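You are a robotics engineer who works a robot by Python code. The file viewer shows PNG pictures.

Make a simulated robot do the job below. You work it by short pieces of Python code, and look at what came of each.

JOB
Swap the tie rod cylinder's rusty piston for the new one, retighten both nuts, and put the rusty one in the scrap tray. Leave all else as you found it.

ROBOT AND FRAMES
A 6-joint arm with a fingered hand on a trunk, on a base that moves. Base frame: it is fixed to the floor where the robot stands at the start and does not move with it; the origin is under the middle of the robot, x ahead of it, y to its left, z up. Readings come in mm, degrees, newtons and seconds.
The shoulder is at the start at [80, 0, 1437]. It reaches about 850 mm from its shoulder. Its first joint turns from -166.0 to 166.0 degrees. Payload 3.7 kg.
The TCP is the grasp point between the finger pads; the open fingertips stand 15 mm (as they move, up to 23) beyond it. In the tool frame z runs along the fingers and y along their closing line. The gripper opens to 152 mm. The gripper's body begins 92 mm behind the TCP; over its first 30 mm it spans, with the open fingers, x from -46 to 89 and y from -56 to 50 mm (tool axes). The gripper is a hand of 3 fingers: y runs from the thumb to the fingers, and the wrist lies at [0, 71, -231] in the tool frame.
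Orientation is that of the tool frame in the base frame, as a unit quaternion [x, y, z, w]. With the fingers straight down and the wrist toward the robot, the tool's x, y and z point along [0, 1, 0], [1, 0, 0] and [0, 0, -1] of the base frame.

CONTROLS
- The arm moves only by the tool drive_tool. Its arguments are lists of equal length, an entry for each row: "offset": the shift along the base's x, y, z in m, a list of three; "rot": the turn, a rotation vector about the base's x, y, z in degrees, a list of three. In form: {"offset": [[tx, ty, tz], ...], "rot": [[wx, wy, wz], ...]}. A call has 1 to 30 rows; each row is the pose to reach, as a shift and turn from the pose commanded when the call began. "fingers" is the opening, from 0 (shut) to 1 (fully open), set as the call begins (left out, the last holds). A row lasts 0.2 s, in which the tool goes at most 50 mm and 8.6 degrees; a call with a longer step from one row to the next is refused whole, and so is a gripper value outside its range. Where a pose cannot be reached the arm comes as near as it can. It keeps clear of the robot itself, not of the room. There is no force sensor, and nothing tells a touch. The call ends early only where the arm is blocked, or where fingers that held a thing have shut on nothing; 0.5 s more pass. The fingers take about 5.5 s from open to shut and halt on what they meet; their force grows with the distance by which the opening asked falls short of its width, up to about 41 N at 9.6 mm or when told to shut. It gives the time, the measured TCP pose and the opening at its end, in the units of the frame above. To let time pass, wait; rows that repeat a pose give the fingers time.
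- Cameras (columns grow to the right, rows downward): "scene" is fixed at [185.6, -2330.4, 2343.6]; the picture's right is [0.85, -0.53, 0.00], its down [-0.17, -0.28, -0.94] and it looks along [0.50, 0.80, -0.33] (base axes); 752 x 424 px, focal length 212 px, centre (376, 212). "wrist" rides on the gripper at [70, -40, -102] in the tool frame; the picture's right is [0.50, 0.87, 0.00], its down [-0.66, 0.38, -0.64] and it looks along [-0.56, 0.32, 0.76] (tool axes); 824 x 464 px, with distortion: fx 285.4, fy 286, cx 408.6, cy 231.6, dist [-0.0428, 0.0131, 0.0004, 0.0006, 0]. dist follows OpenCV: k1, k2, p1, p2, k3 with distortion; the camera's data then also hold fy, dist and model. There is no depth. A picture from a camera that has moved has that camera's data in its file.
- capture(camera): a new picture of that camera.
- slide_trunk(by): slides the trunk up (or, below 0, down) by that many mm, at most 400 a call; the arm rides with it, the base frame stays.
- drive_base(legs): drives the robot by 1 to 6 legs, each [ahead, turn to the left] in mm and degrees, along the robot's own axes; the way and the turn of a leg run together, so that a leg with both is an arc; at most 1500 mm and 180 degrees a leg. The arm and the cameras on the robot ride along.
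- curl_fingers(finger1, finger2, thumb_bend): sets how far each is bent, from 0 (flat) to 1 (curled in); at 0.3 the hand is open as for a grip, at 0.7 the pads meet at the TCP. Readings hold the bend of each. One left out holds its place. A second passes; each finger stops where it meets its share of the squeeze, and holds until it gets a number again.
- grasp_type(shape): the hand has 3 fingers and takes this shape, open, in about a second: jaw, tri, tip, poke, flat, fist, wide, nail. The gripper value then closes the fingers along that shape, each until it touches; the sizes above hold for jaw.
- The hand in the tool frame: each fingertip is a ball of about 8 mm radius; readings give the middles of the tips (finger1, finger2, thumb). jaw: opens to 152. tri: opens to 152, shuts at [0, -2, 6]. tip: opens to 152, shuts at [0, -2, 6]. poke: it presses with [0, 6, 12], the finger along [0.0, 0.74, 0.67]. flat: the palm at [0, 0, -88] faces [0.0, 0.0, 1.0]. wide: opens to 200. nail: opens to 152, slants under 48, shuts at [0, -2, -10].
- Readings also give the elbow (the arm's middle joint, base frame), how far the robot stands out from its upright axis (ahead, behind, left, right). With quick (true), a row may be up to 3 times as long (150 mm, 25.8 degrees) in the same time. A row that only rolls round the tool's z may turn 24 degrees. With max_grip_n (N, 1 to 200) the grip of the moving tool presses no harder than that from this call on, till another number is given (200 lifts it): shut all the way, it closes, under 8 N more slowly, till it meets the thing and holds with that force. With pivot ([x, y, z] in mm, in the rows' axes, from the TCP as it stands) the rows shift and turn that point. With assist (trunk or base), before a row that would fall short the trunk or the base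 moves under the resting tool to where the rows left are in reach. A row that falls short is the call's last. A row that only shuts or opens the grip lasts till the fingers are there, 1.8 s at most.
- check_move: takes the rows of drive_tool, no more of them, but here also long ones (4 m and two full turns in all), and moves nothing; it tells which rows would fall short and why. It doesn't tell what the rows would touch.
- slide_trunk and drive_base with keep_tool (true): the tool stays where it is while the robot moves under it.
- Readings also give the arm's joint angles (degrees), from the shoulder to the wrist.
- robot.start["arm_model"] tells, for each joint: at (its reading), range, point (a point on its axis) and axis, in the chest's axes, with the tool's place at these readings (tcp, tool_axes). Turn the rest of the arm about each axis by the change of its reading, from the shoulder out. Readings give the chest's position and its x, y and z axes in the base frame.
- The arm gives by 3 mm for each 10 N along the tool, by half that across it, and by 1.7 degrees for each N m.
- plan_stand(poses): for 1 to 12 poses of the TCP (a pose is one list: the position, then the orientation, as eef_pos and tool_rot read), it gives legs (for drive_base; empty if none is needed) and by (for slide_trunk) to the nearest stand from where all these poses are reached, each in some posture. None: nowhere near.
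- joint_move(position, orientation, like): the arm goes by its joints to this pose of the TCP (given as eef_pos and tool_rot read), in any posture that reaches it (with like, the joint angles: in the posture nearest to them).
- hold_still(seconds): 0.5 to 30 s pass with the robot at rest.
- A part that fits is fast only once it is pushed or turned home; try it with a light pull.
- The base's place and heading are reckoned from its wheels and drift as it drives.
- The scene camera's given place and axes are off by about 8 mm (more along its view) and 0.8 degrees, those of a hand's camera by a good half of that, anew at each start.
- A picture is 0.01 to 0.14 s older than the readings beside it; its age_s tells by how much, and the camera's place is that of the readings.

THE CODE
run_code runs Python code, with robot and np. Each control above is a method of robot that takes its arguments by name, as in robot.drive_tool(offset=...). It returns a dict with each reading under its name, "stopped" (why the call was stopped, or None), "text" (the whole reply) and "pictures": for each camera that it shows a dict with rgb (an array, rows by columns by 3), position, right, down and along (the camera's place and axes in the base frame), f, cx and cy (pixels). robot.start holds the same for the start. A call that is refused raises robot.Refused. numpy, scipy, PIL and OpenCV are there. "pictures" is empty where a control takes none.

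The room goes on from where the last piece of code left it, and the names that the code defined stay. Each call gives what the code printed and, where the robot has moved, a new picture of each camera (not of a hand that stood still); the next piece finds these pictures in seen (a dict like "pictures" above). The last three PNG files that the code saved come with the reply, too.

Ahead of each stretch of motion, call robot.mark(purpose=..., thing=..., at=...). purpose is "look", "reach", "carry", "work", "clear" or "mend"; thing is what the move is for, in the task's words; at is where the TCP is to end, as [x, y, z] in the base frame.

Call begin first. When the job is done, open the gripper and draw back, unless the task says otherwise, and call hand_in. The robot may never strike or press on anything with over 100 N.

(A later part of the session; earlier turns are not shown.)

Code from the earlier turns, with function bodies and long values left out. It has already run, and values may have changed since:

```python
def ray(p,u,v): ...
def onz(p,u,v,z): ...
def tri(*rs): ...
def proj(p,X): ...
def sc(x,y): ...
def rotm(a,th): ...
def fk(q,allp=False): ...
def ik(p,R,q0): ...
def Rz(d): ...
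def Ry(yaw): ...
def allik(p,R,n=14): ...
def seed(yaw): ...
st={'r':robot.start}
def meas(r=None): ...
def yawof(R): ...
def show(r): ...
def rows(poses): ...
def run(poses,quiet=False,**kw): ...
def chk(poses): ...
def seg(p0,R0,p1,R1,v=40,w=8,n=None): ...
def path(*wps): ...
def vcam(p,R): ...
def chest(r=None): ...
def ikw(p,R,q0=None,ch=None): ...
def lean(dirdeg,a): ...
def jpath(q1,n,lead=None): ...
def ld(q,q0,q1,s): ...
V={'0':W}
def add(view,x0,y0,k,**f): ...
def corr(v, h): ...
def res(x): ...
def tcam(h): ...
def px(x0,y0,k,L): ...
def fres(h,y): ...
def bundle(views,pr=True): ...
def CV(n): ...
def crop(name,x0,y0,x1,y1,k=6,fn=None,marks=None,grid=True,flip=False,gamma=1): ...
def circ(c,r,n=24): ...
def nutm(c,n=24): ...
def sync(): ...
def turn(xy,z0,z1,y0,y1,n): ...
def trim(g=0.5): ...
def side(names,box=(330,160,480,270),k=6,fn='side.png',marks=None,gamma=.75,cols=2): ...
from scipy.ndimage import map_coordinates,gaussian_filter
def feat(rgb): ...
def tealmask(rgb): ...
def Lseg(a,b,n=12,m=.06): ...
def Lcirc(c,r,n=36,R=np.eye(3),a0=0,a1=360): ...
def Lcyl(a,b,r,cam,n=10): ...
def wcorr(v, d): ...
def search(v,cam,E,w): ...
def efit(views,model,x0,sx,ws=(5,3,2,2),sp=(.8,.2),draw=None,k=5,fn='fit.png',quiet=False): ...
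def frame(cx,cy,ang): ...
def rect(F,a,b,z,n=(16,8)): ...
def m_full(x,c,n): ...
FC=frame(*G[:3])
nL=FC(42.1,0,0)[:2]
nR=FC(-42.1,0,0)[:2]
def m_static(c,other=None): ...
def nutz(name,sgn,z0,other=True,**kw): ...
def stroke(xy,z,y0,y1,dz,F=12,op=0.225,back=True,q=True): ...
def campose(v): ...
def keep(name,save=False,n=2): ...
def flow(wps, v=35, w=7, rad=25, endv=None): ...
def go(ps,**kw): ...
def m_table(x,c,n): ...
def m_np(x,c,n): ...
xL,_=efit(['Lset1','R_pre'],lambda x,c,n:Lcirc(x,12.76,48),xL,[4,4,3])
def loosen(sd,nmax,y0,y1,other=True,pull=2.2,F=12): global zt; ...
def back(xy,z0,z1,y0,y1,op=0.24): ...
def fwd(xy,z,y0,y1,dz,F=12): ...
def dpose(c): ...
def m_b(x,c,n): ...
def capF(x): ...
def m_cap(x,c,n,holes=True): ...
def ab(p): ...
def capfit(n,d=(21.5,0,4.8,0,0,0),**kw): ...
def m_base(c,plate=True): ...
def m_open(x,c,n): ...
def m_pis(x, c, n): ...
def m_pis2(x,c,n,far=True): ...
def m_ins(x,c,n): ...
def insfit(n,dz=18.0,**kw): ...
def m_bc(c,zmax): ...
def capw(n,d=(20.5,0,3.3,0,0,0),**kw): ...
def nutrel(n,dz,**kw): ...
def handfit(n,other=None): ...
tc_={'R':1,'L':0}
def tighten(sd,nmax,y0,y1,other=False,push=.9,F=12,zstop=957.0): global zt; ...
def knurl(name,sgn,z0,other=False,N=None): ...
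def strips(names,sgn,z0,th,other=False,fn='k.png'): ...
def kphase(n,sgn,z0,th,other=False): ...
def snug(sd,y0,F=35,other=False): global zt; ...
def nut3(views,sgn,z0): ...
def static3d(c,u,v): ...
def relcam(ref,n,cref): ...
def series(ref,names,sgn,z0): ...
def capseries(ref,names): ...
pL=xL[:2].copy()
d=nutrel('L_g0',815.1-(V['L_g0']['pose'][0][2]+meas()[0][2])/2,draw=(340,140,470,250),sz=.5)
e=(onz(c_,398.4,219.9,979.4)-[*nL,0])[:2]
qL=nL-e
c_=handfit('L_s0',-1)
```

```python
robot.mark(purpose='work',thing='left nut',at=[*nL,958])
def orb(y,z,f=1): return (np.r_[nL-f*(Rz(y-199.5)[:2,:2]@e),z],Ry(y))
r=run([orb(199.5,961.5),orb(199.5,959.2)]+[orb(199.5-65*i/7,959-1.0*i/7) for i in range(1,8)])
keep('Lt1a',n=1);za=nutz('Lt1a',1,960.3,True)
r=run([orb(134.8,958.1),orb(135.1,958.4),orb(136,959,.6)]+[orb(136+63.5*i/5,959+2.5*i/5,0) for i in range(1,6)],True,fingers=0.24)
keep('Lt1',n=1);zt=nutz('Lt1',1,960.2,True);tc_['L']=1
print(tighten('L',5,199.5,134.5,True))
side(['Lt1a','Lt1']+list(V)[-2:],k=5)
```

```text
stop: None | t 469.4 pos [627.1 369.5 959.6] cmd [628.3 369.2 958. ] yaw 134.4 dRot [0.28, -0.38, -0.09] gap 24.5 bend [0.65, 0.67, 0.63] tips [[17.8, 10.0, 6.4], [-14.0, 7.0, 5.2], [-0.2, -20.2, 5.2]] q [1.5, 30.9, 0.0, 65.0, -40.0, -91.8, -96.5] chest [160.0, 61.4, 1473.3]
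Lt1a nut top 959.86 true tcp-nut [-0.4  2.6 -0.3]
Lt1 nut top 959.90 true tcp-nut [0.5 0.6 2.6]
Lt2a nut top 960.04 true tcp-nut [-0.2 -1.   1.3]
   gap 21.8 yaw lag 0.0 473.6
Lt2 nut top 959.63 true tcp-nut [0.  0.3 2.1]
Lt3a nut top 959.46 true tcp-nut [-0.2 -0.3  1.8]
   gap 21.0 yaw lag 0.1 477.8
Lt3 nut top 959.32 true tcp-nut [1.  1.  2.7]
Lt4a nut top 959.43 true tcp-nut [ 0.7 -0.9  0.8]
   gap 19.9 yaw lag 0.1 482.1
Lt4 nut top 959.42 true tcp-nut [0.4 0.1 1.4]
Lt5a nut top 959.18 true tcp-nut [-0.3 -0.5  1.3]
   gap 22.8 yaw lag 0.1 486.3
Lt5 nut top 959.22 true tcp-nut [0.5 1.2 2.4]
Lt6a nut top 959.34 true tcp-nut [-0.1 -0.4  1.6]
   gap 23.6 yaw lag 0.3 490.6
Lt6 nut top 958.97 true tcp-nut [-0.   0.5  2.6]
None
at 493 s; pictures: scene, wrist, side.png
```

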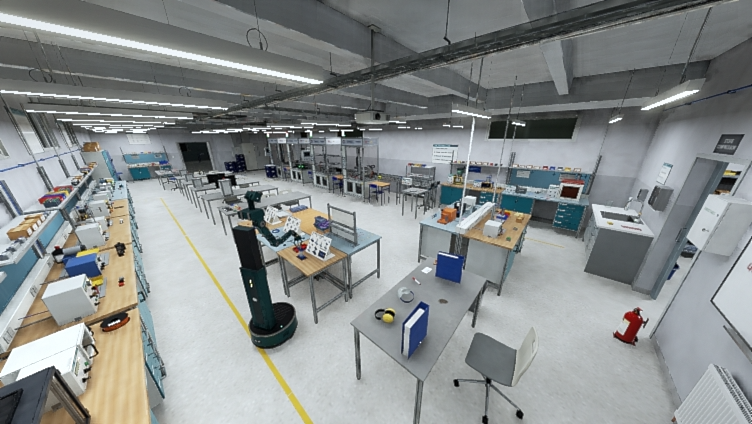

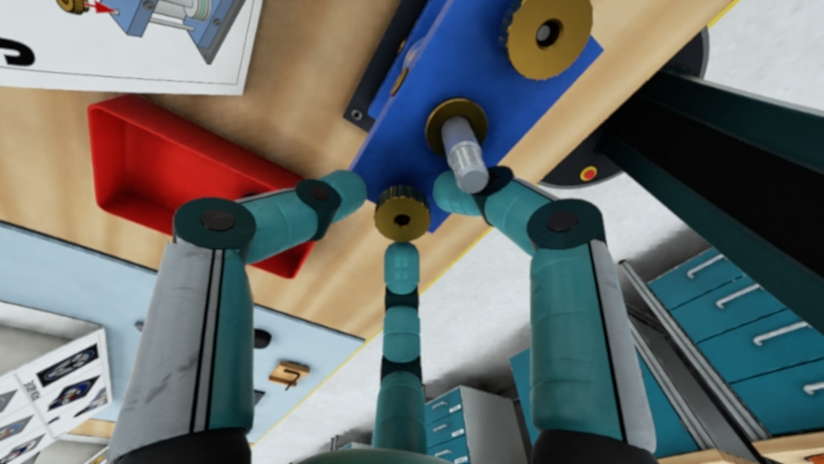

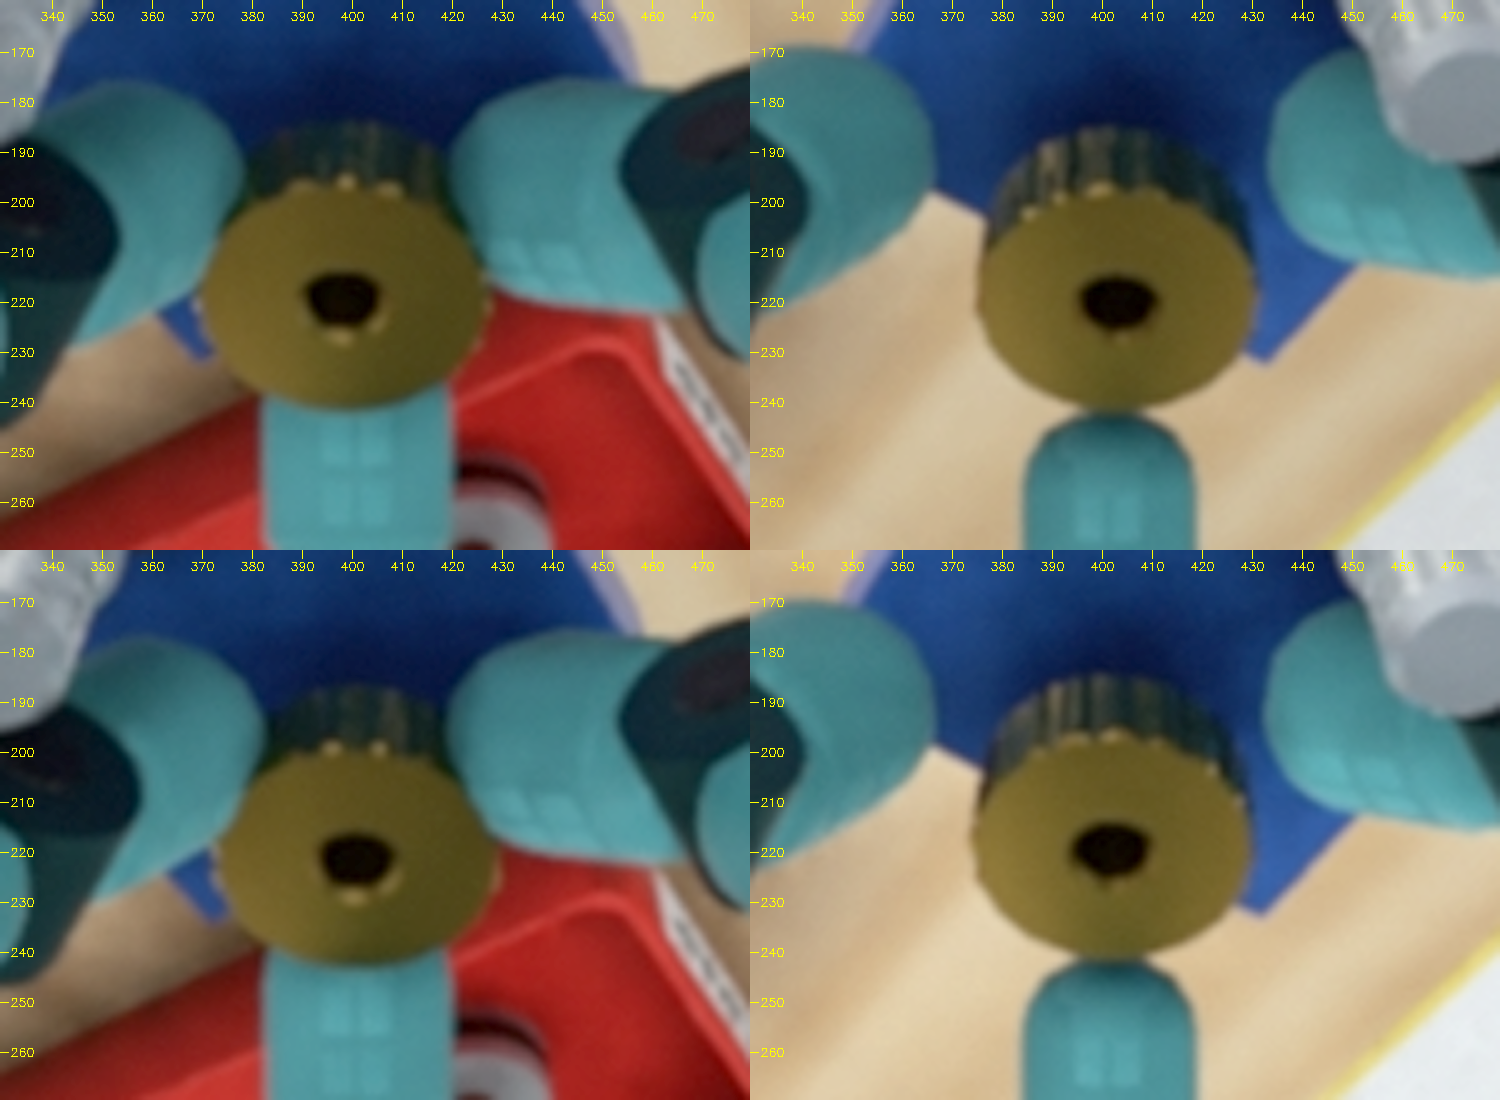

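```python
st['p']=st['p']+np.array([.15,0,.3])
print(tighten('L',16,199.5,134.5,True,push=.5,zstop=956.3))
series('Lt20',['8','L4a']+['Lt%d'%i for i in range(17,tc_['L']+1)],1,956.7)
```

```text
Lt7a nut top 958.90 true tcp-nut [-0.8 -0.3  1.8]
   gap 23.2 yaw lag 0.0 494.8
Lt7 nut top 958.97 true tcp-nut [0.1 0.4 2.4]
Lt8a nut top 958.49 true tcp-nut [-0.5 -0.4  1.7]
   gap 21.4 yaw lag 0.0 499.0
Lt8 nut top 958.53 true tcp-nut [0.5 0.  2.2]
Lt9a nut top 958.56 true tcp-nut [ 0.3 -0.3  0.9]
   gap 21.1 yaw lag 0.2 503.2
Lt9 nut top 958.45 true tcp-nut [1.3 0.1 1.7]
Lt10a nut top 958.13 true tcp-nut [ 0.1 -0.2  1. ]
   gap 21.6 yaw lag 0.3 507.4
Lt10 nut top 958.45 true tcp-nut [0.8 0.5 3.1]
Lt11a nut top 958.06 true tcp-nut [ 0.1 -0.7  1.5]
   gap 20.8 yaw lag 0.1 511.5
Lt11 nut top 958.10 true tcp-nut [1.2 0.7 2.8]
Lt12a nut top 957.89 true tcp-nut [-0.3 -0.9  1.7]
   gap 19.9 yaw lag 0.2 515.5
Lt12 nut top 958.02 true tcp-nut [0.1 1.  3.1]
Lt13a nut top 957.64 true tcp-nut [-0.3 -0.4  1.8]
   gap 22.5 yaw lag 0.1 519.4
Lt13 nut top 957.81 true tcp-nut [0.2 0.4 2.2]
Lt14a nut top 957.65 true tcp-nut [-0.3 -0.3  2.1]
   gap 22.3 yaw lag 0.1 523.7
Lt14 nut top 957.84 true tcp-nut [0.9 0.1 2.3]
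Lt15a nut top 957.47 true tcp-nut [-0.3 -0.4  1.5]
   gap 21.3 yaw lag 0.2 527.6
Lt15 nut top 957.54 true tcp-nut [1.1 0.4 2.8]
Lt16a nut top 957.28 true tcp-nut [-0.2 -0.3  1.9]
   gap 21.5 yaw lag 0.2 531.7
Lt16 nut top 957.26 true tcp-nut [1.1 1.2 3.4]
Lt17a nut top 957.27 true tcp-nut [ 0.2 -0.3  2.1]
   gap 23.1 yaw lag 0.1 535.8
Lt17 nut top 957.32 true tcp-nut [0.8 0.8 3.3]
Lt18a nut top 956.97 true tcp-nut [0.2 0.5 2.2]
   gap 22.9 yaw lag 0.1 539.9
Lt18 nut top 957.31 true tcp-nut [0.3 0.2 3.4]
Lt19a nut top 956.84 true tcp-nut [-0.2 -0.8  2.3]
   gap 20.0 yaw lag 0.3 544.0
Lt19 nut top 957.02 true tcp-nut [1.1 0.7 3.2]
Lt20a nut top 956.75 true tcp-nut [ 0.2 -0.5  2. ]
   gap 21.8 yaw lag 0.3 548.0
Lt20 nut top 956.77 true tcp-nut [0.4 0.9 3.3]
Lt21a nut top 956.55 true tcp-nut [ 0.1 -0.3  2.2]
   gap 21.9 yaw lag 0.1 552.2
Lt21 nut top 956.72 true tcp-nut [1.1 0.5 3.1]
Lt22a nut top 956.32 true tcp-nut [ 0.1 -0.3  2.4]
   gap 22.5 yaw lag -0.1 556.3
Lt22 nut top 956.51 true tcp-nut [0.9 0.2 3.4]
None
8 nut z 955.97 side -0.17 dr 0.12 | bushing -0.41 0.32 | res 0.16
L4a nut z 956.43 side -0.25 dr 0.16 | bushing -0.40 0.31 | res 0.13
Lt17 nut z 957.21 side -0.30 dr 0.11 | bushing -0.17 0.02 | res 0.08
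Lt18 nut z 957.03 side -0.13 dr 0.13 | bushing -0.21 0.14 | res 0.08
Lt19 nut z 956.90 side -0.23 dr 0.15 | bushing -0.17 0.04 | res 0.09
Lt20 nut z 956.83 side -0.22 dr 0.13 | bushing -0.18 -0.01 | res 0.00
Lt21 nut z 956.64 side -0.24 dr 0.12 | bushing -0.12 0.12 | res 0.09
Lt22 nut z 956.45 side -0.27 dr 0.16 | bushing -0.13 0.02 | res 0.10
at 558 s; pictures: scene, wrist
```

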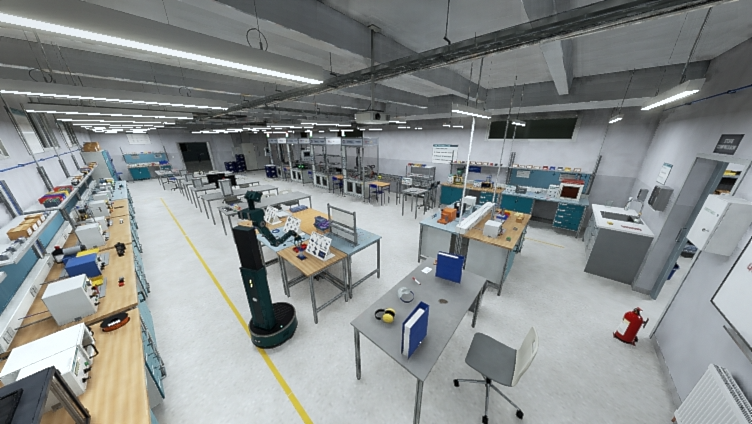

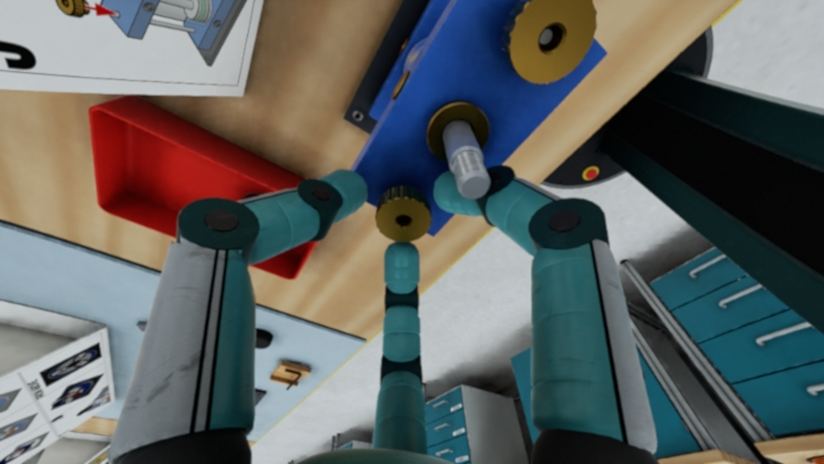

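```python
st['p']=st['p']+np.array([.3,0,.8])
print(tighten('L',4,199.5,134.5,True,push=.3,F=24,zstop=0))
ns=['Lt%d'%i for i in range(21,tc_['L']+1)]
series('Lt20',ns,1,956.2);capseries('Lt20',['8']+ns)
phL=[kphase(n,1,zt+.2,319.5,True) for n in ns];print((np.diff(phL)+12)%18-12)
strips(ns,1,zt+.2,319.5,True)
```

```text
Lt23a nut top 956.31 true tcp-nut [ 0.5 -0.2  1.5]
   gap 21.7 yaw lag 0.1 560.4
Lt23 nut top 956.34 true tcp-nut [0.9 0.8 2.3]
Lt24a nut top 955.74 true tcp-nut [-0.1  0.5  1. ]
   gap 21.5 yaw lag 0.1 564.7
Lt24 nut top 956.18 true tcp-nut [1.3 0.5 2.1]
Lt25a nut top 955.89 true tcp-nut [-0.1 -0.2  1. ]
   gap 23.1 yaw lag -0.1 569.0
Lt25 nut top 955.94 true tcp-nut [0.3 1.4 2. ]
Lt26a nut top 955.85 true tcp-nut [-0.2  0.8  0.8]
   gap 22.1 yaw lag -0.1 573.0
Lt26 nut top 956.21 true tcp-nut [-0.1  1.   2.4]
None
Lt21 nut z 956.64 side -0.24 dr 0.12 | bushing -0.12 0.12 | res 0.09
Lt22 nut z 956.45 side -0.27 dr 0.16 | bushing -0.13 0.02 | res 0.10
Lt23 nut z 956.34 side -0.26 dr 0.14 | bushing -0.12 0.02 | res 0.12
Lt24 nut z 956.17 side -0.31 dr 0.14 | bushing -0.12 -0.01 | res 0.14
Lt25 nut z 956.01 side -0.34 dr 0.12 | bushing -0.10 -0.05 | res 0.15
Lt26 nut z 956.00 side -0.37 dr 0.11 | bushing -0.19 -0.05 | res 0.13
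8 [-0.3, 0.05, 937.99, 0.42, 0.08, 0.46]
Lt21 [-0.05, -0.13, 938.2, 0.33, 0.28, -0.15]
Lt22 [-0.02, -0.17, 938.24, 0.35, 0.3, -0.12]
Lt23 [-0.07, -0.11, 938.49, -0.15, 0.18, -0.15]
Lt24 [-0.05, -0.2, 938.3, 0.1, 0.28, -0.21]
Lt25 [-0.08, -0.14, 938.59, -0.49, -0.12, -0.23]
Lt26 [-0.15, -0.14, 938.46, 0.04, -0.04, -0.3]
[ -5.   -6.    1.1 -11.2   1.4]
Lt21 best N 21 phase 12.2 amp 327
Lt22 best N 21 phase 7.9 amp 471
Lt23 best N 16 phase 2.0 amp 271
Lt24 best N 17 phase 4.9 amp 195
Lt25 best N 18 phase 4.3 amp 73
Lt26 best N 22 phase 9.7 amp 405
at 575 s; pictures: scene, wrist, k.png
```

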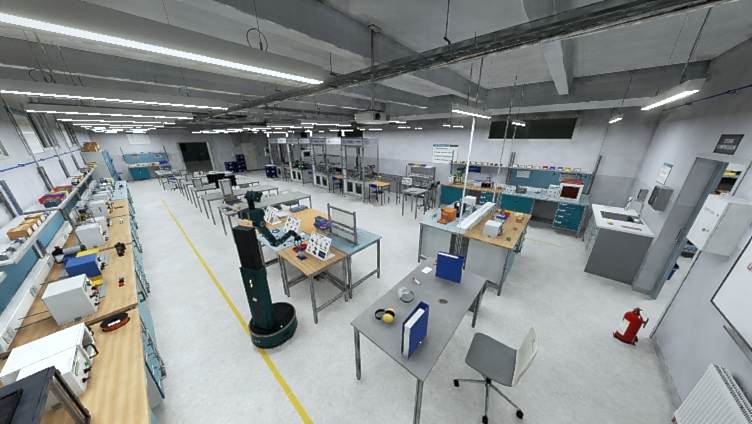

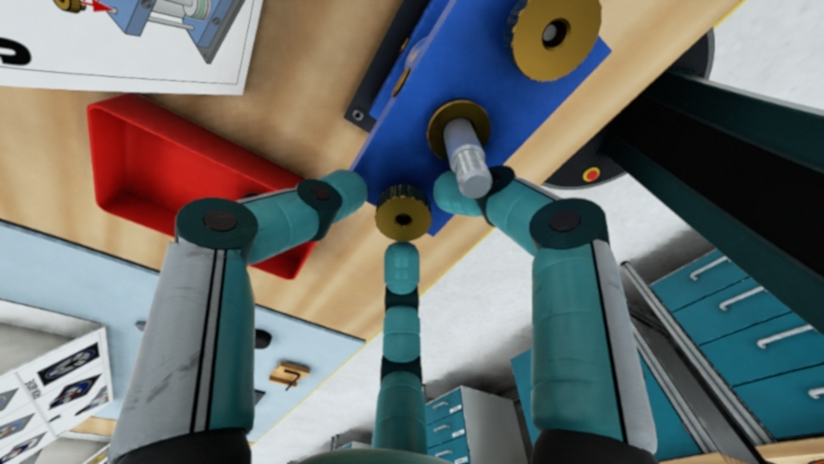

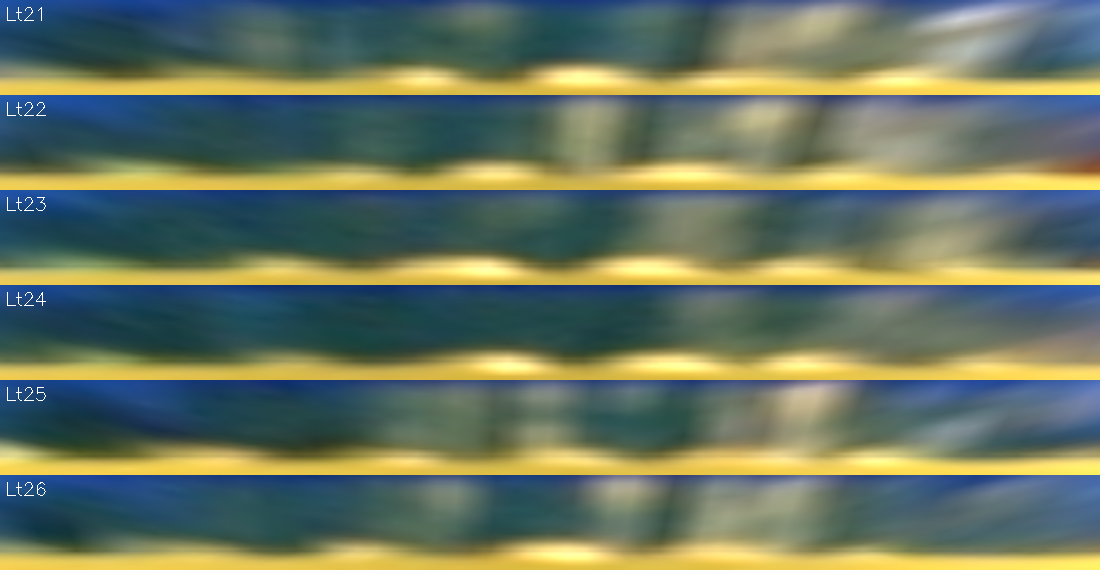

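```python
def kph2(n,sgn,z0,th,other=False):
    a,im=knurl(n,sgn,z0,other,th);g=im[27:33].mean((0,2));g=g-gaussian_filter(g,40)
    return -np.degrees(np.angle((g*np.hanning(len(a))*np.exp(-1j*20*a)).sum()))/20%18
st['p']=st['p']+np.array([0,.6,0])
print(tighten('L',1,199.5,134.5,True,push=.2,F=30,zstop=0))
ns=['Lt%d'%i for i in range(22,tc_['L']+1)]
series('Lt24',ns,1,956.2);capseries('Lt24',ns[-4:])
print([round(kph2(n,1,zt+.1,319.5,True),1) for n in ns],[round(kph2(n+'a',1,zt,254.5,True),1) for n in ns],kph2('5',1,956.6,254.5,True))
strips(ns[-3:],1,zt+.2,319.5,True)
side(['Lt25a','Lt26a','Lt27a','Lt25','Lt26','Lt27'],box=(350,165,460,260),k=6,cols=3)
```

```text
Lt27a nut top 955.58 true tcp-nut [-0.  -0.5  0.8]
   gap 23.2 yaw lag 0.4 577.0
Lt27 nut top 955.84 true tcp-nut [0.1 0.6 2.1]
None
Lt22 nut z 956.48 side -0.31 dr 0.15 | bushing -0.14 0.01 | res 0.11
Lt23 nut z 956.32 side -0.25 dr 0.14 | bushing -0.14 0.08 | res 0.10
Lt24 nut z 956.19 side -0.33 dr 0.14 | bushing -0.13 -0.01 | res 0.00
Lt25 nut z 956.06 side -0.35 dr 0.12 | bushing -0.10 -0.04 | res 0.09
Lt26 nut z 955.98 side -0.35 dr 0.11 | bushing -0.19 0.01 | res 0.11
Lt27 nut z 955.95 side -0.28 dr 0.15 | bushing -0.13 -0.04 | res 0.11
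Lt24 [-0.07, -0.18, 938.33, 0.05, 0.24, -0.16]
Lt25 [-0.11, -0.09, 938.69, -0.52, -0.16, -0.18]
Lt26 [-0.15, -0.09, 938.42, 0.12, -0.01, -0.25]
Lt27 [-0.12, -0.11, 938.64, -0.13, -0.11, -0.15]
[np.float64(8.6), np.float64(4.6), np.float64(6.8), np.float64(15.2), np.float64(13.7), np.float64(2.9)] [np.float64(9.7), np.float64(4.6), np.float64(6.3), np.float64(12.5), np.float64(11.5), np.float64(1.9)] 0.6911393446537712
Lt25 best N 18 phase 4.3 amp 73
Lt26 best N 22 phase 9.7 amp 405
Lt27 best N 16 phase 1.4 amp 261
at 579 s; pictures: scene, wrist, k.png, side.png
```

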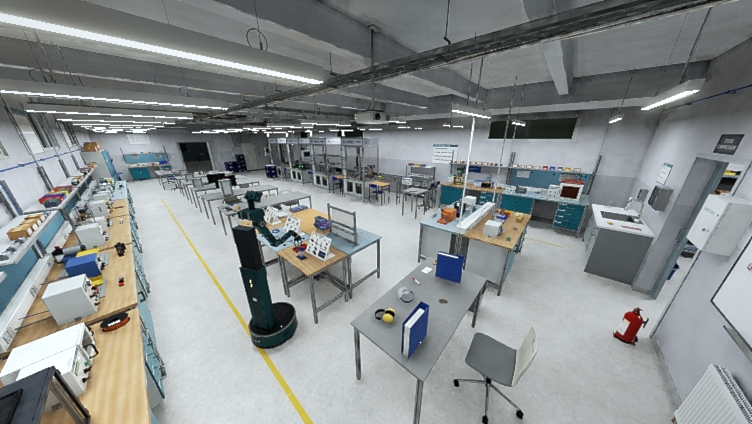

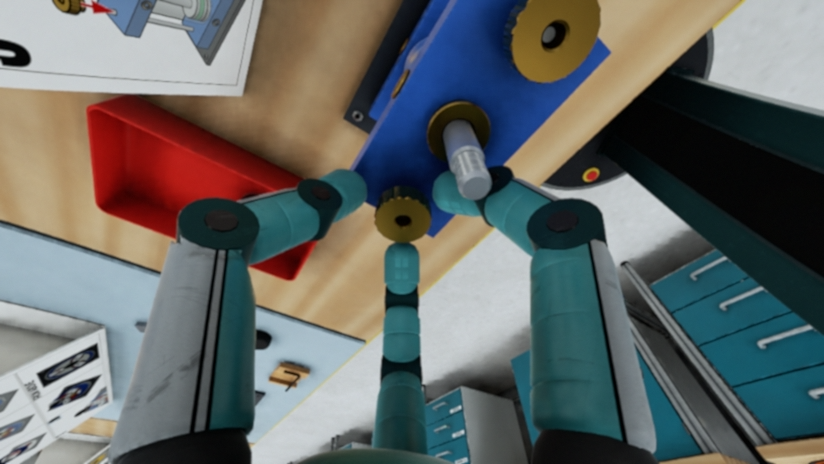

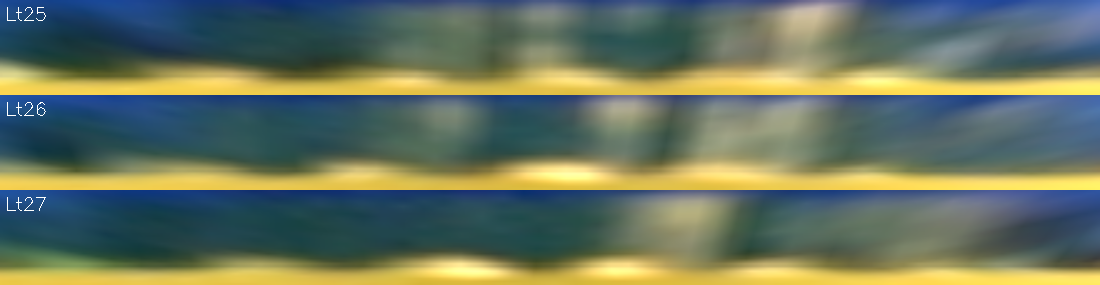

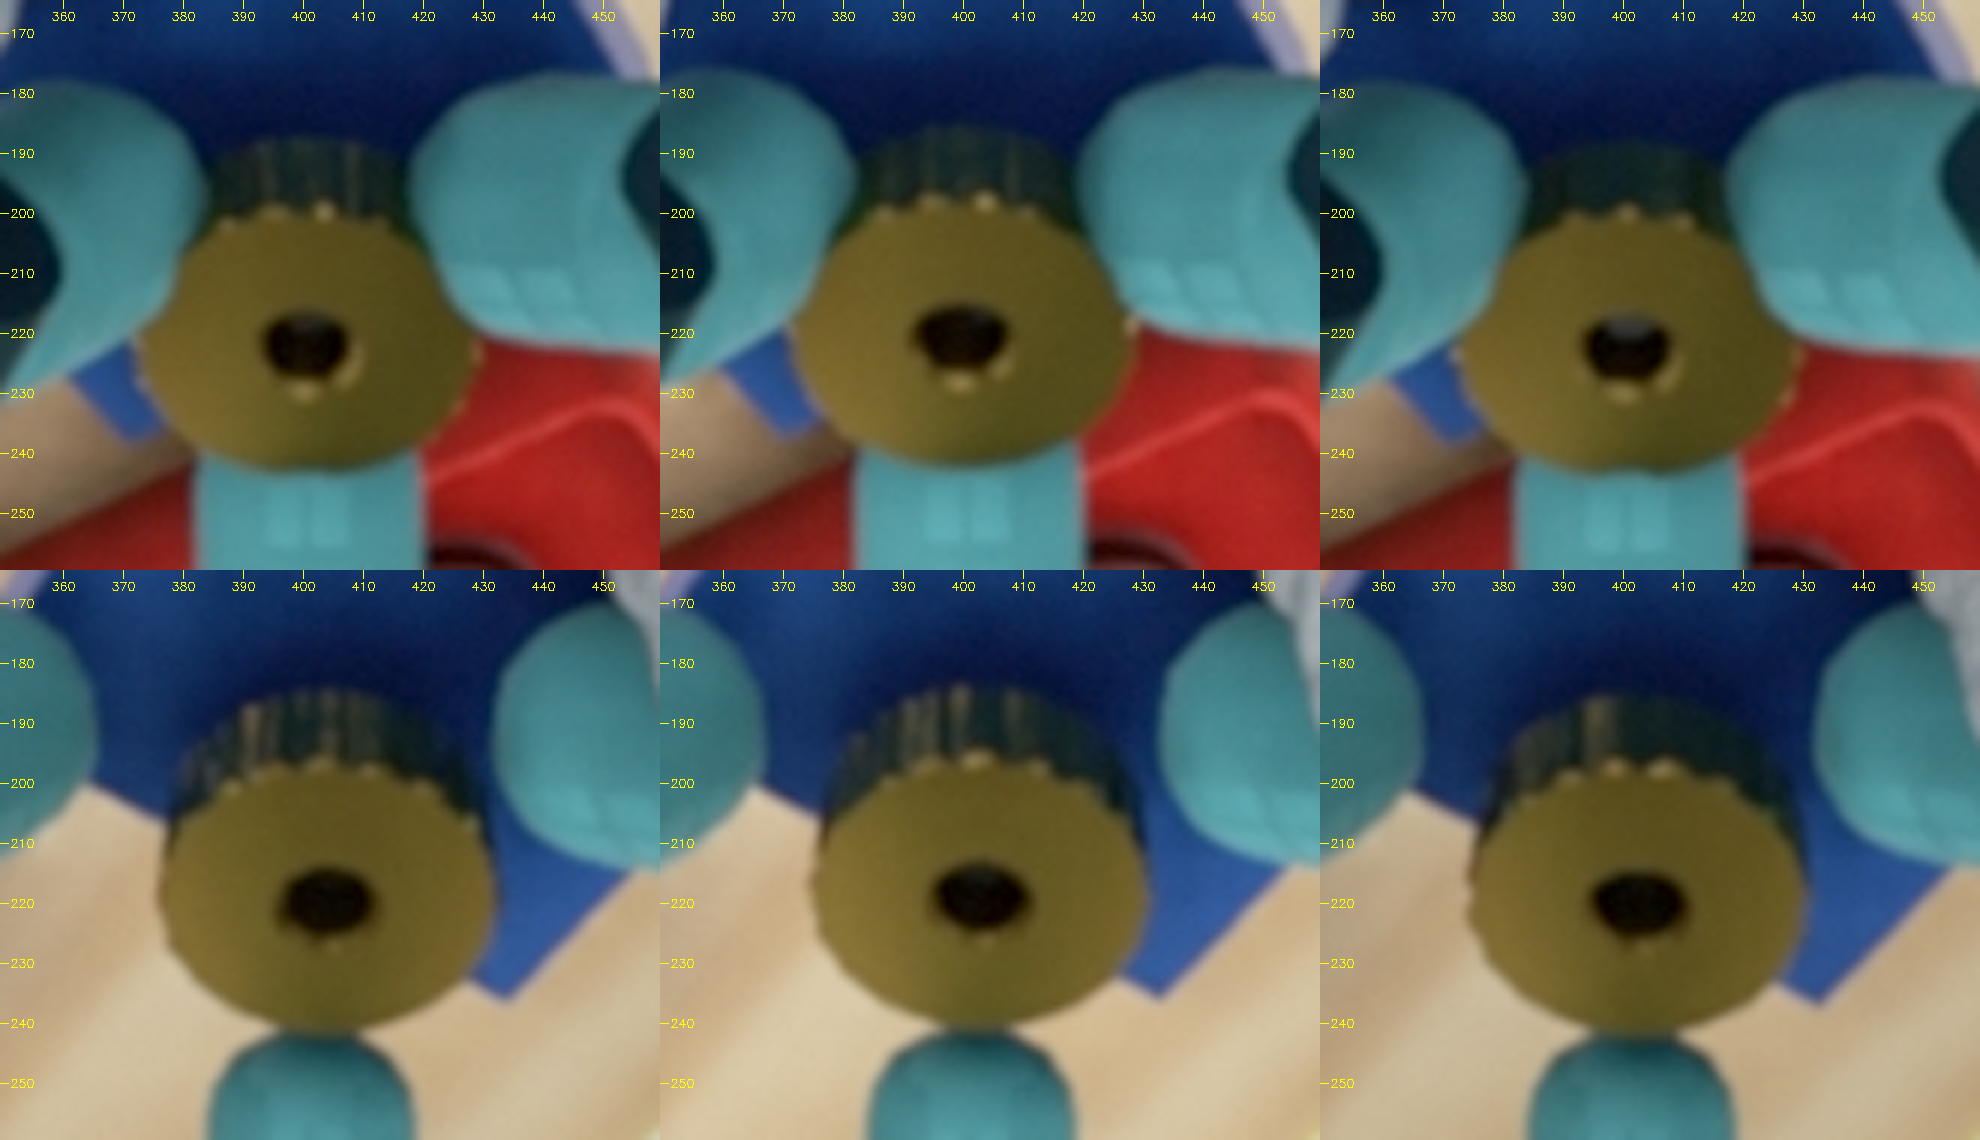

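```python
snug('L',199.5,30,True)
ns=['Lt%d'%i for i in range(25,tc_['L']+1)]
series('Lt24',ns,1,956.0);capseries('Lt24',ns[-2:])
print([round(float(kph2(n,1,zt+.1,319.5,True)),1) for n in ns])
strips(ns[-3:],1,zt+.2,319.5,True)
```

```text
stop: None | t 580.9 pos [627.3 367.3 956.3] cmd [628.  366.1 957.8] yaw 170.7 dRot [0.47, -0.2, 0.17] gap 21.7 bend [0.66, 0.66, 0.64] tips [[15.9, 9.0, 5.2], [-14.9, 7.5, 5.8], [0.2, -16.4, 5.9]] q [4.1, 22.4, 0.0, 79.0, -29.4, -73.5, -131.2] chest [161.7, 60.9, 1472.4]
Lt28 nut top 955.71 true tcp-nut [0.6 0.  2.3]
Lt25 nut z 956.06 side -0.35 dr 0.12 | bushing -0.10 -0.04 | res 0.09
Lt26 nut z 955.98 side -0.35 dr 0.11 | bushing -0.19 0.01 | res 0.11
Lt27 nut z 955.95 side -0.28 dr 0.15 | bushing -0.13 -0.04 | res 0.11
Lt28 nut z 955.80 side -0.21 dr 0.13 | bushing -0.03 0.00 | res 0.11
Lt27 [-0.12, -0.11, 938.64, -0.13, -0.11, -0.15]
Lt28 [-0.06, -0.08, 938.61, -0.5, -0.09, -0.11]
[15.2, 13.7, 2.9, 3.2]
Lt26 best N 22 phase 9.7 amp 405
Lt27 best N 16 phase 1.4 amp 261
Lt28 best N 17 phase 2.7 amp 271
at 583 s; pictures: scene, wrist, k.png
```

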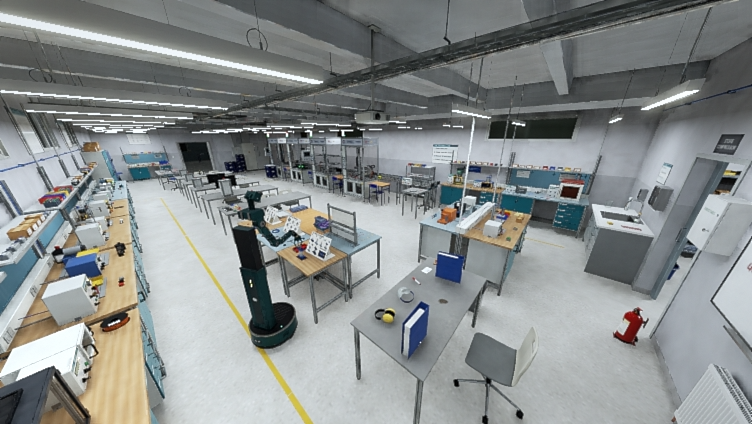

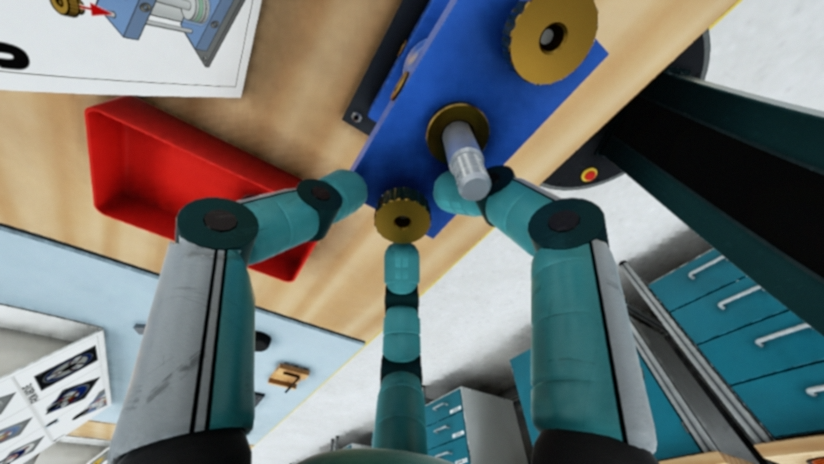

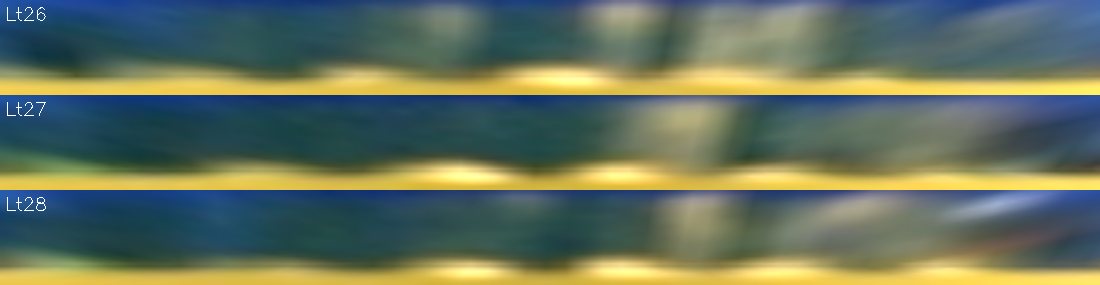

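```python
def feel(sd,y0,z,F,other,step=8,nmax=8,tag='f'):
    xy,sgn=(nL,1) if sd=='L' else (nR,-1)
    r=run([([*xy,z],Ry(y0-d)) for d in (.3,.6,1)],True,fingers=0.0,max_grip_n=F);y=y0-1;P_=[];ns=[];still=0
    for i in range(nmax+1):
        n='%s%s%d'%(sd,tag,i);keep(n,False,2);ns.append(n);P_.append(kph2(n,sgn,zt+.1,y+120,other))
        dp=(P_[-1]-P_[-2]+13)%18-13 if i else 0
        print(n,'yaw %.1f lag %.2f phase %.1f step %.1f'%(y,(yawof(meas()[1])-y+180)%360-180,P_[-1],dp),r['fingertips'])
        still=still+1 if i and dp>-2.5 else 0
        if still>=2 or i==nmax or r['stopped']: break
        y-=step;r=run([([*xy,z],Ry(y))],True)
    return ns,y
ns,yend=feel('L',199.5,958.3,30,True)
side(ns[-6:],box=(350,165,460,260),k=6,cols=3)
```

```text
Lf0 yaw 198.5 lag 0.05 phase 3.1 step 0.0 [[16.7, 10.5, 5.4], [-15.7, 8.9, 6.3], [0.2, -19.4, 5.8]]
Traceback (most recent call last):
  File "code86", line 3, in kph2
    a,im=knurl(n,sgn,z0,other,th);g=im[27:33].mean((0,2));g=g-gaussian_filter(g,40)
         ~~~~~^^^^^^^^^^^^^^^^^^^
  File "code69", line 5, in knurl
    x,cs=efit([name],lambda x,c,n:np.vstack(m_static(c,-sgn if other else None)+[Lcirc(FC(sgn*42.1+x[1],x[2],x[0]),12.76,48)]),[z0,0,0],[5,.4,.4],quiet=True)
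         ~~~~^^^^^^^^^^^^^^^^^^^^^^^^^^^^^^^^^^^^^^^^^^^^^^^^^^^^^^^^^^^^^^^^^^^^^^^^^^^^^^^^^^^^^^^^^^^^^^^^^^^^^^^^^^^^^^^^^^^^^^^^^^^^^^^^^^^^^^^^^^^^^^^^
  File "code23", line 43, in efit
    s=least_squares(res,z,x_scale=sg,diff_step=None,max_nfev=15);z=s.x
  File "code23", line 40, in res
    o=np.concatenate([((proj(c,model(z[:nx],c,n)[:,:3])-t[0])*t[1]).sum(1)[t[2]] for n,c,t in zip(views,cams(z),T)])
                        ~~~~~~~~~~~~~~~~~~~~~~~~~~~~~~~^~~~~
ValueError: operands could not be broadcast together with shapes (206,2) (190,2)
at 585 s; pictures: scene, wrist
```

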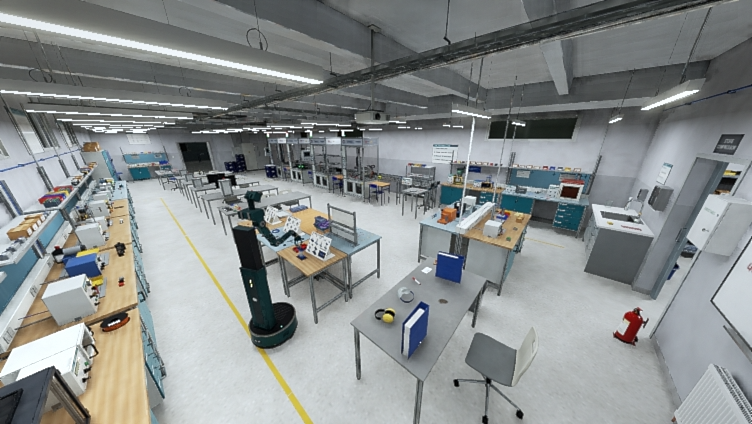

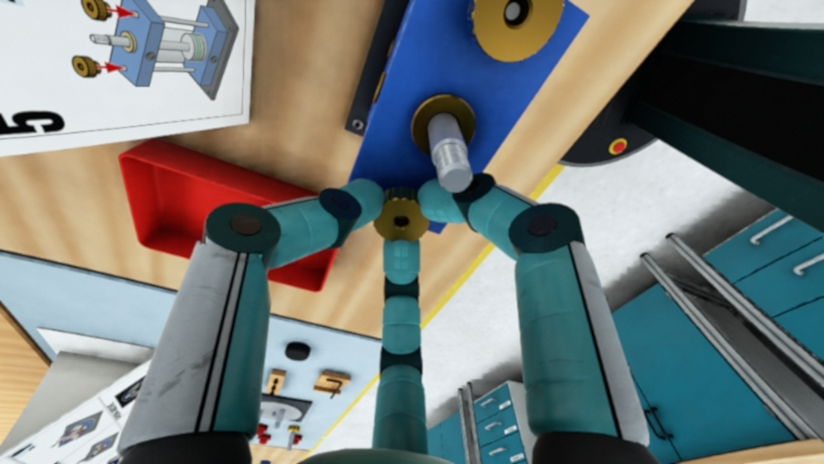

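```python
def kph3(n):
    t_=V[n]['pose'][0];x,cs_=efit([n],lambda x,c,n_:Lcirc(t_+x,12.76,72),[0,0,-1.3],[3,3,.5],sp=(.001,.001),quiet=True)
    c=cs_[0];o=t_+x;w=c['position']-o;a=np.arctan2(w[1],w[0])+np.radians(np.arange(-40,40,.25));g=0
    for rr in (13.2,13,12.8):
        uv=proj(c,o+np.stack([rr*np.cos(a),rr*np.sin(a),0*a],1));g=g+map_coordinates(V[n]['rgb'][...,0].astype(float),[uv[:,1],uv[:,0]],order=1)
    g=g-gaussian_filter(g,40);f=(g*np.hanning(len(a))*np.exp(-1j*20*a)).sum()
    return float(-np.degrees(np.angle(f))/20%18),float(abs(f)/len(a))
for n in('Lt25','Lt26','Lt27','Lt28a','Lt28','Lf0','Lf1','Rt25','Rt26','Rt27','Rb2'): print(n,np.round(kph3(n),1))
show(st['r'])
side(['Lf0','Lf1'],box=(350,165,460,260),k=7)
```

```text
Lt25 [14.9 11.6]
Lt26 [13.5 14.8]
Lt27 [ 3.  15.2]
Lt28a [ 3.  11.4]
Lt28 [ 3.5 14.2]
Lf0 [ 3.5 10.2]
Lf1 [15.3 14.3]
Rt25 [12.7 10. ]
Rt26 [3.4 9.3]
Rt27 [1.1 7.5]
Rb2 [15.7  3.5]
stop: None | t 584.8 pos [625.8 367.4 957. ] cmd [628.  366.1 958.3] yaw -169.1 dRot [-0.06, -0.25, 0.37] gap 21.8 bend [0.65, 0.66, 0.64] tips [[15.6, 9.1, 4.8], [-15.1, 8.8, 5.0], [-0.7, -16.5, 5.0]] q [6.7, 19.9, 0.0, 83.2, -17.0, -66.4, -154.0] chest [162.1, 63.3, 1473.1]
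at 585 s; pictures: side.png
```

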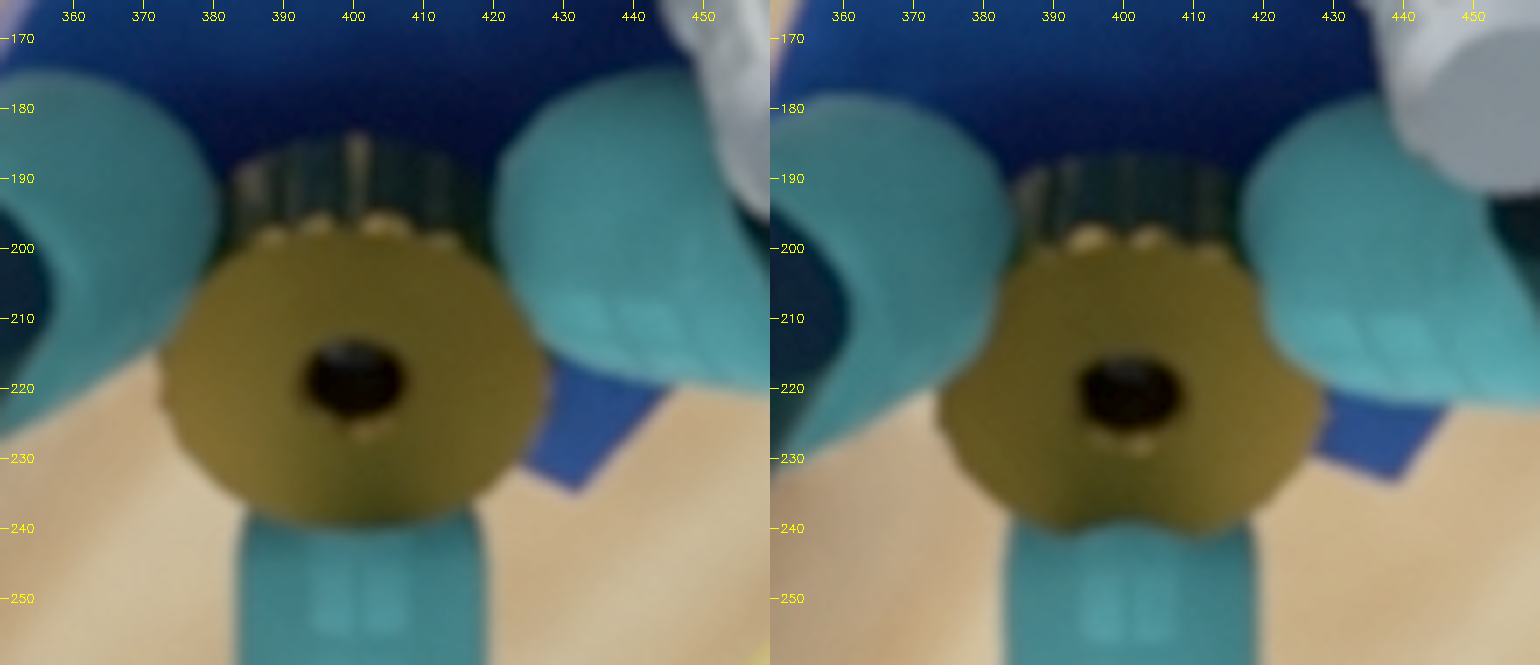

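```python
def steps(sd,y,z,ymin,p0,tag,step=8):
    xy=nL if sd=='L' else nR;P_=[p0];ns=[];still=0
    while y-step>=ymin-.01:
        y-=step;r=run([([*xy,z],Ry(y))],True)
        n='%s%s%d'%(sd,tag,len(ns));keep(n,False,2);ns.append(n);p,amp=kph3(n);P_.append(p);dp=(P_[-1]-P_[-2]+13)%18-13
        print(n,'yaw %.1f lag %.2f phase %.1f (amp %.0f) step %.1f'%(y,(yawof(meas()[1])-y+180)%360-180,p,amp,dp),r['eef_pos'],r['clock'])
        still=still+1 if dp>-2.5 else 0
        if still>=2 or r['stopped']: break
    return ns,y
ns,yend=steps('L',190.5,958.3,134.5,15.3,'g')
side(ns[-6:],box=(350,165,460,260),k=5,cols=3)
```

```text
Lg0 yaw 182.5 lag 0.42 phase 7.2 (amp 14) step -8.1 [626.0, 367.4, 957.2] 586.0
Lg1 yaw 174.5 lag 0.31 phase 17.5 (amp 11) step -7.7 [626.1, 367.3, 957.3] 586.7
Lg2 yaw 166.5 lag 0.59 phase 9.5 (amp 15) step -8.0 [626.1, 367.3, 957.2] 587.4
Lg3 yaw 158.5 lag 0.56 phase 1.7 (amp 13) step -7.9 [626.2, 367.4, 957.2] 588.1
Lg4 yaw 150.5 lag 0.84 phase 12.0 (amp 14) step -7.7 [626.2, 367.3, 957.3] 588.8
Lg5 yaw 142.5 lag 1.09 phase 5.3 (amp 13) step -6.7 [626.3, 367.3, 957.0] 589.5
Lg6 yaw 134.5 lag 1.04 phase 15.4 (amp 15) step -7.9 [628.1, 367.7, 957.9] 590.2
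at 590 s; pictures: scene, wrist, side.png
```

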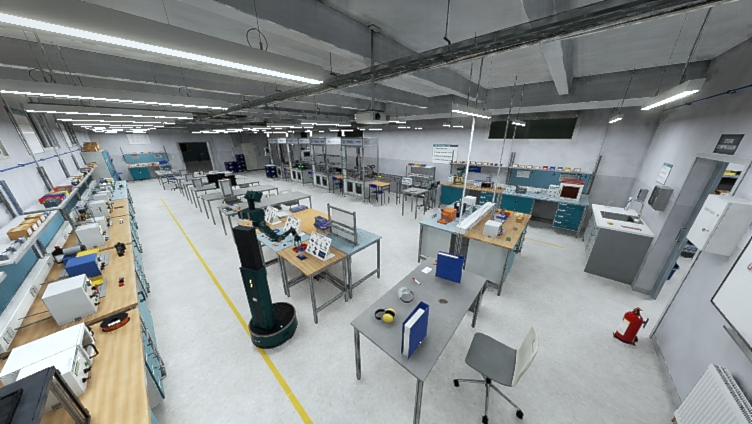

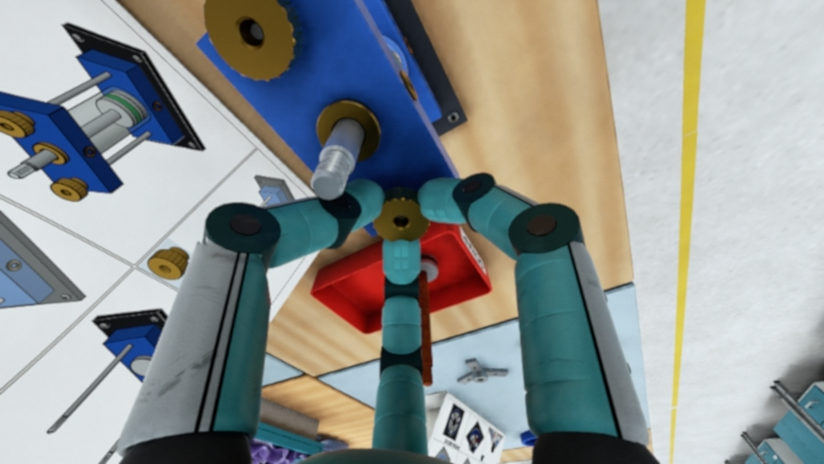

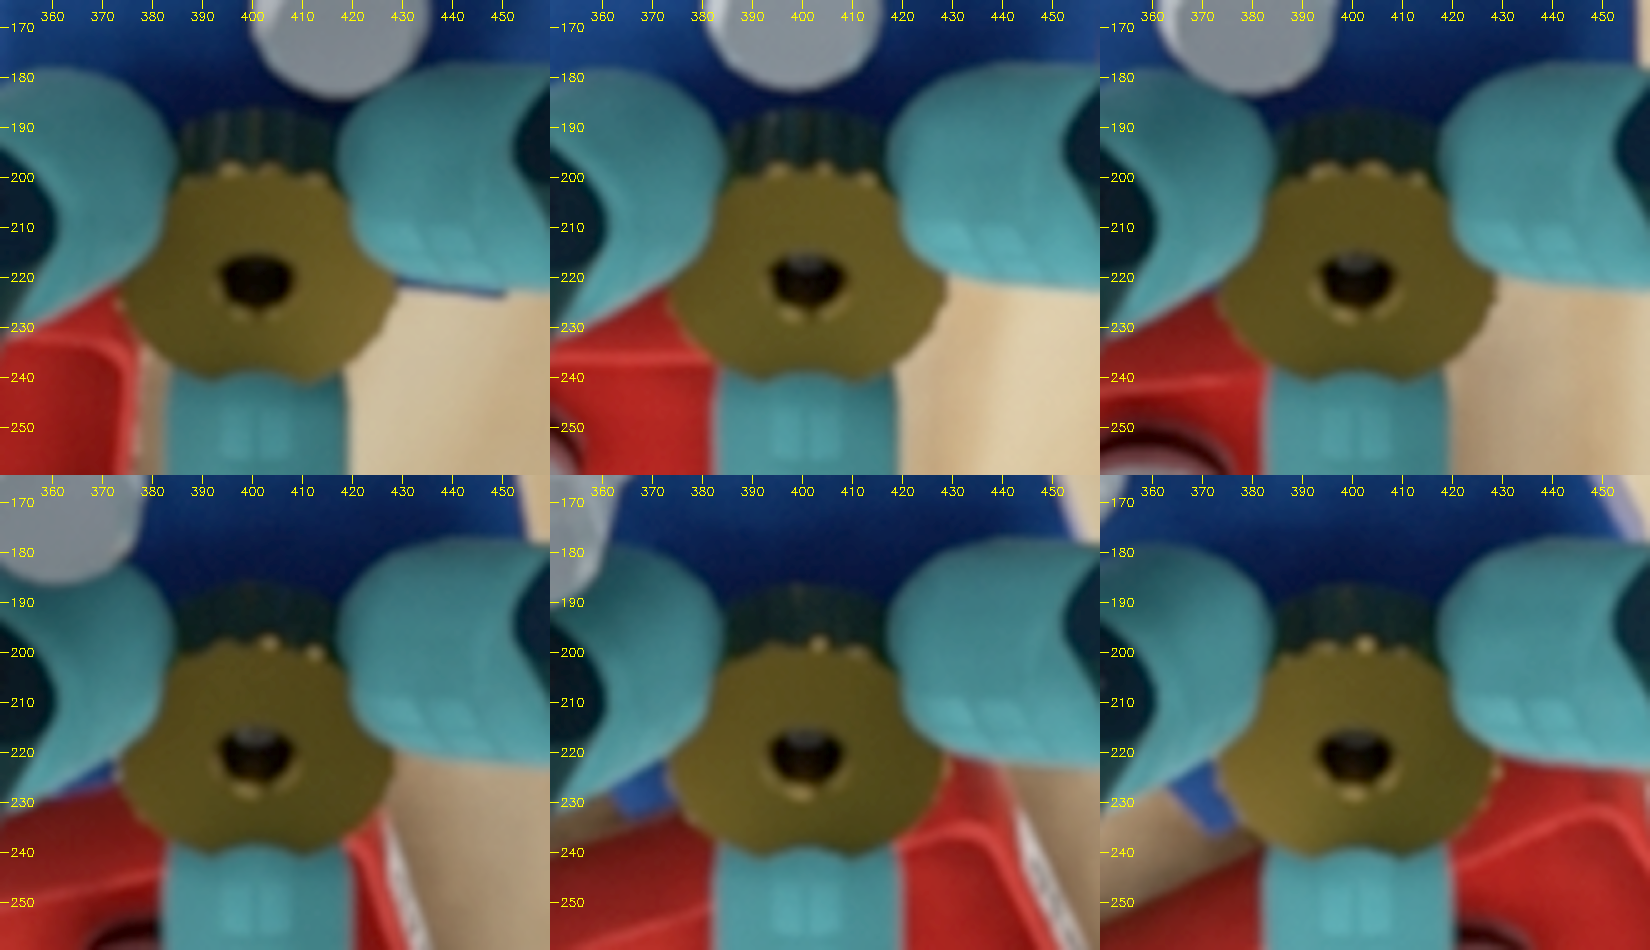

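```python
series('5',['5','6','9','L2','L3','L4','Lt23a','Lt24a','Lt25a','Lt26a','Lt27a','Lg6'],1,956.5)
for n in('5','6','4','R0','R_pre'): print(n,np.round(kph3(n),1) if n in('5','6','R0') else '')
```

```text
5 nut z 956.79 side 0.04 dr 0.11 | bushing -0.13 0.10 | res 0.00
6 nut z 956.64 side 0.11 dr 0.16 | bushing -0.12 0.06 | res 0.06
9 nut z 956.99 side 0.25 dr 0.02 | bushing -0.10 0.18 | res 0.10
L2 nut z 956.99 side 0.04 dr 0.15 | bushing -0.01 0.03 | res 0.07
L3 nut z 957.23 side -0.06 dr 0.12 | bushing 0.11 -0.06 | res 0.07
L4 nut z 957.42 side 0.06 dr 0.25 | bushing -0.10 0.17 | res 0.09
Lt23a nut z 957.04 side 0.19 dr 0.12 | bushing 0.29 0.01 | res 0.11
Lt24a nut z 956.85 side 0.11 dr 0.17 | bushing 0.32 -0.07 | res 0.11
Lt25a nut z 956.63 side 0.17 dr 0.11 | bushing 0.29 0.06 | res 0.09
Lt26a nut z 956.54 side 0.10 dr 0.12 | bushing 0.26 0.06 | res 0.09
Lt27a nut z 956.57 side 0.16 dr 0.09 | bushing 0.41 0.02 | res 0.09
Lg6 nut z 956.34 side 0.22 dr 0.08 | bushing 0.42 -0.30 | res 0.08
5 [ 0.6 16.1]
6 [ 0.6 12.8]
4 
R0 [1.5 5.6]
R_pre
at 590 s; pictures: none, as the robot has not moved
```

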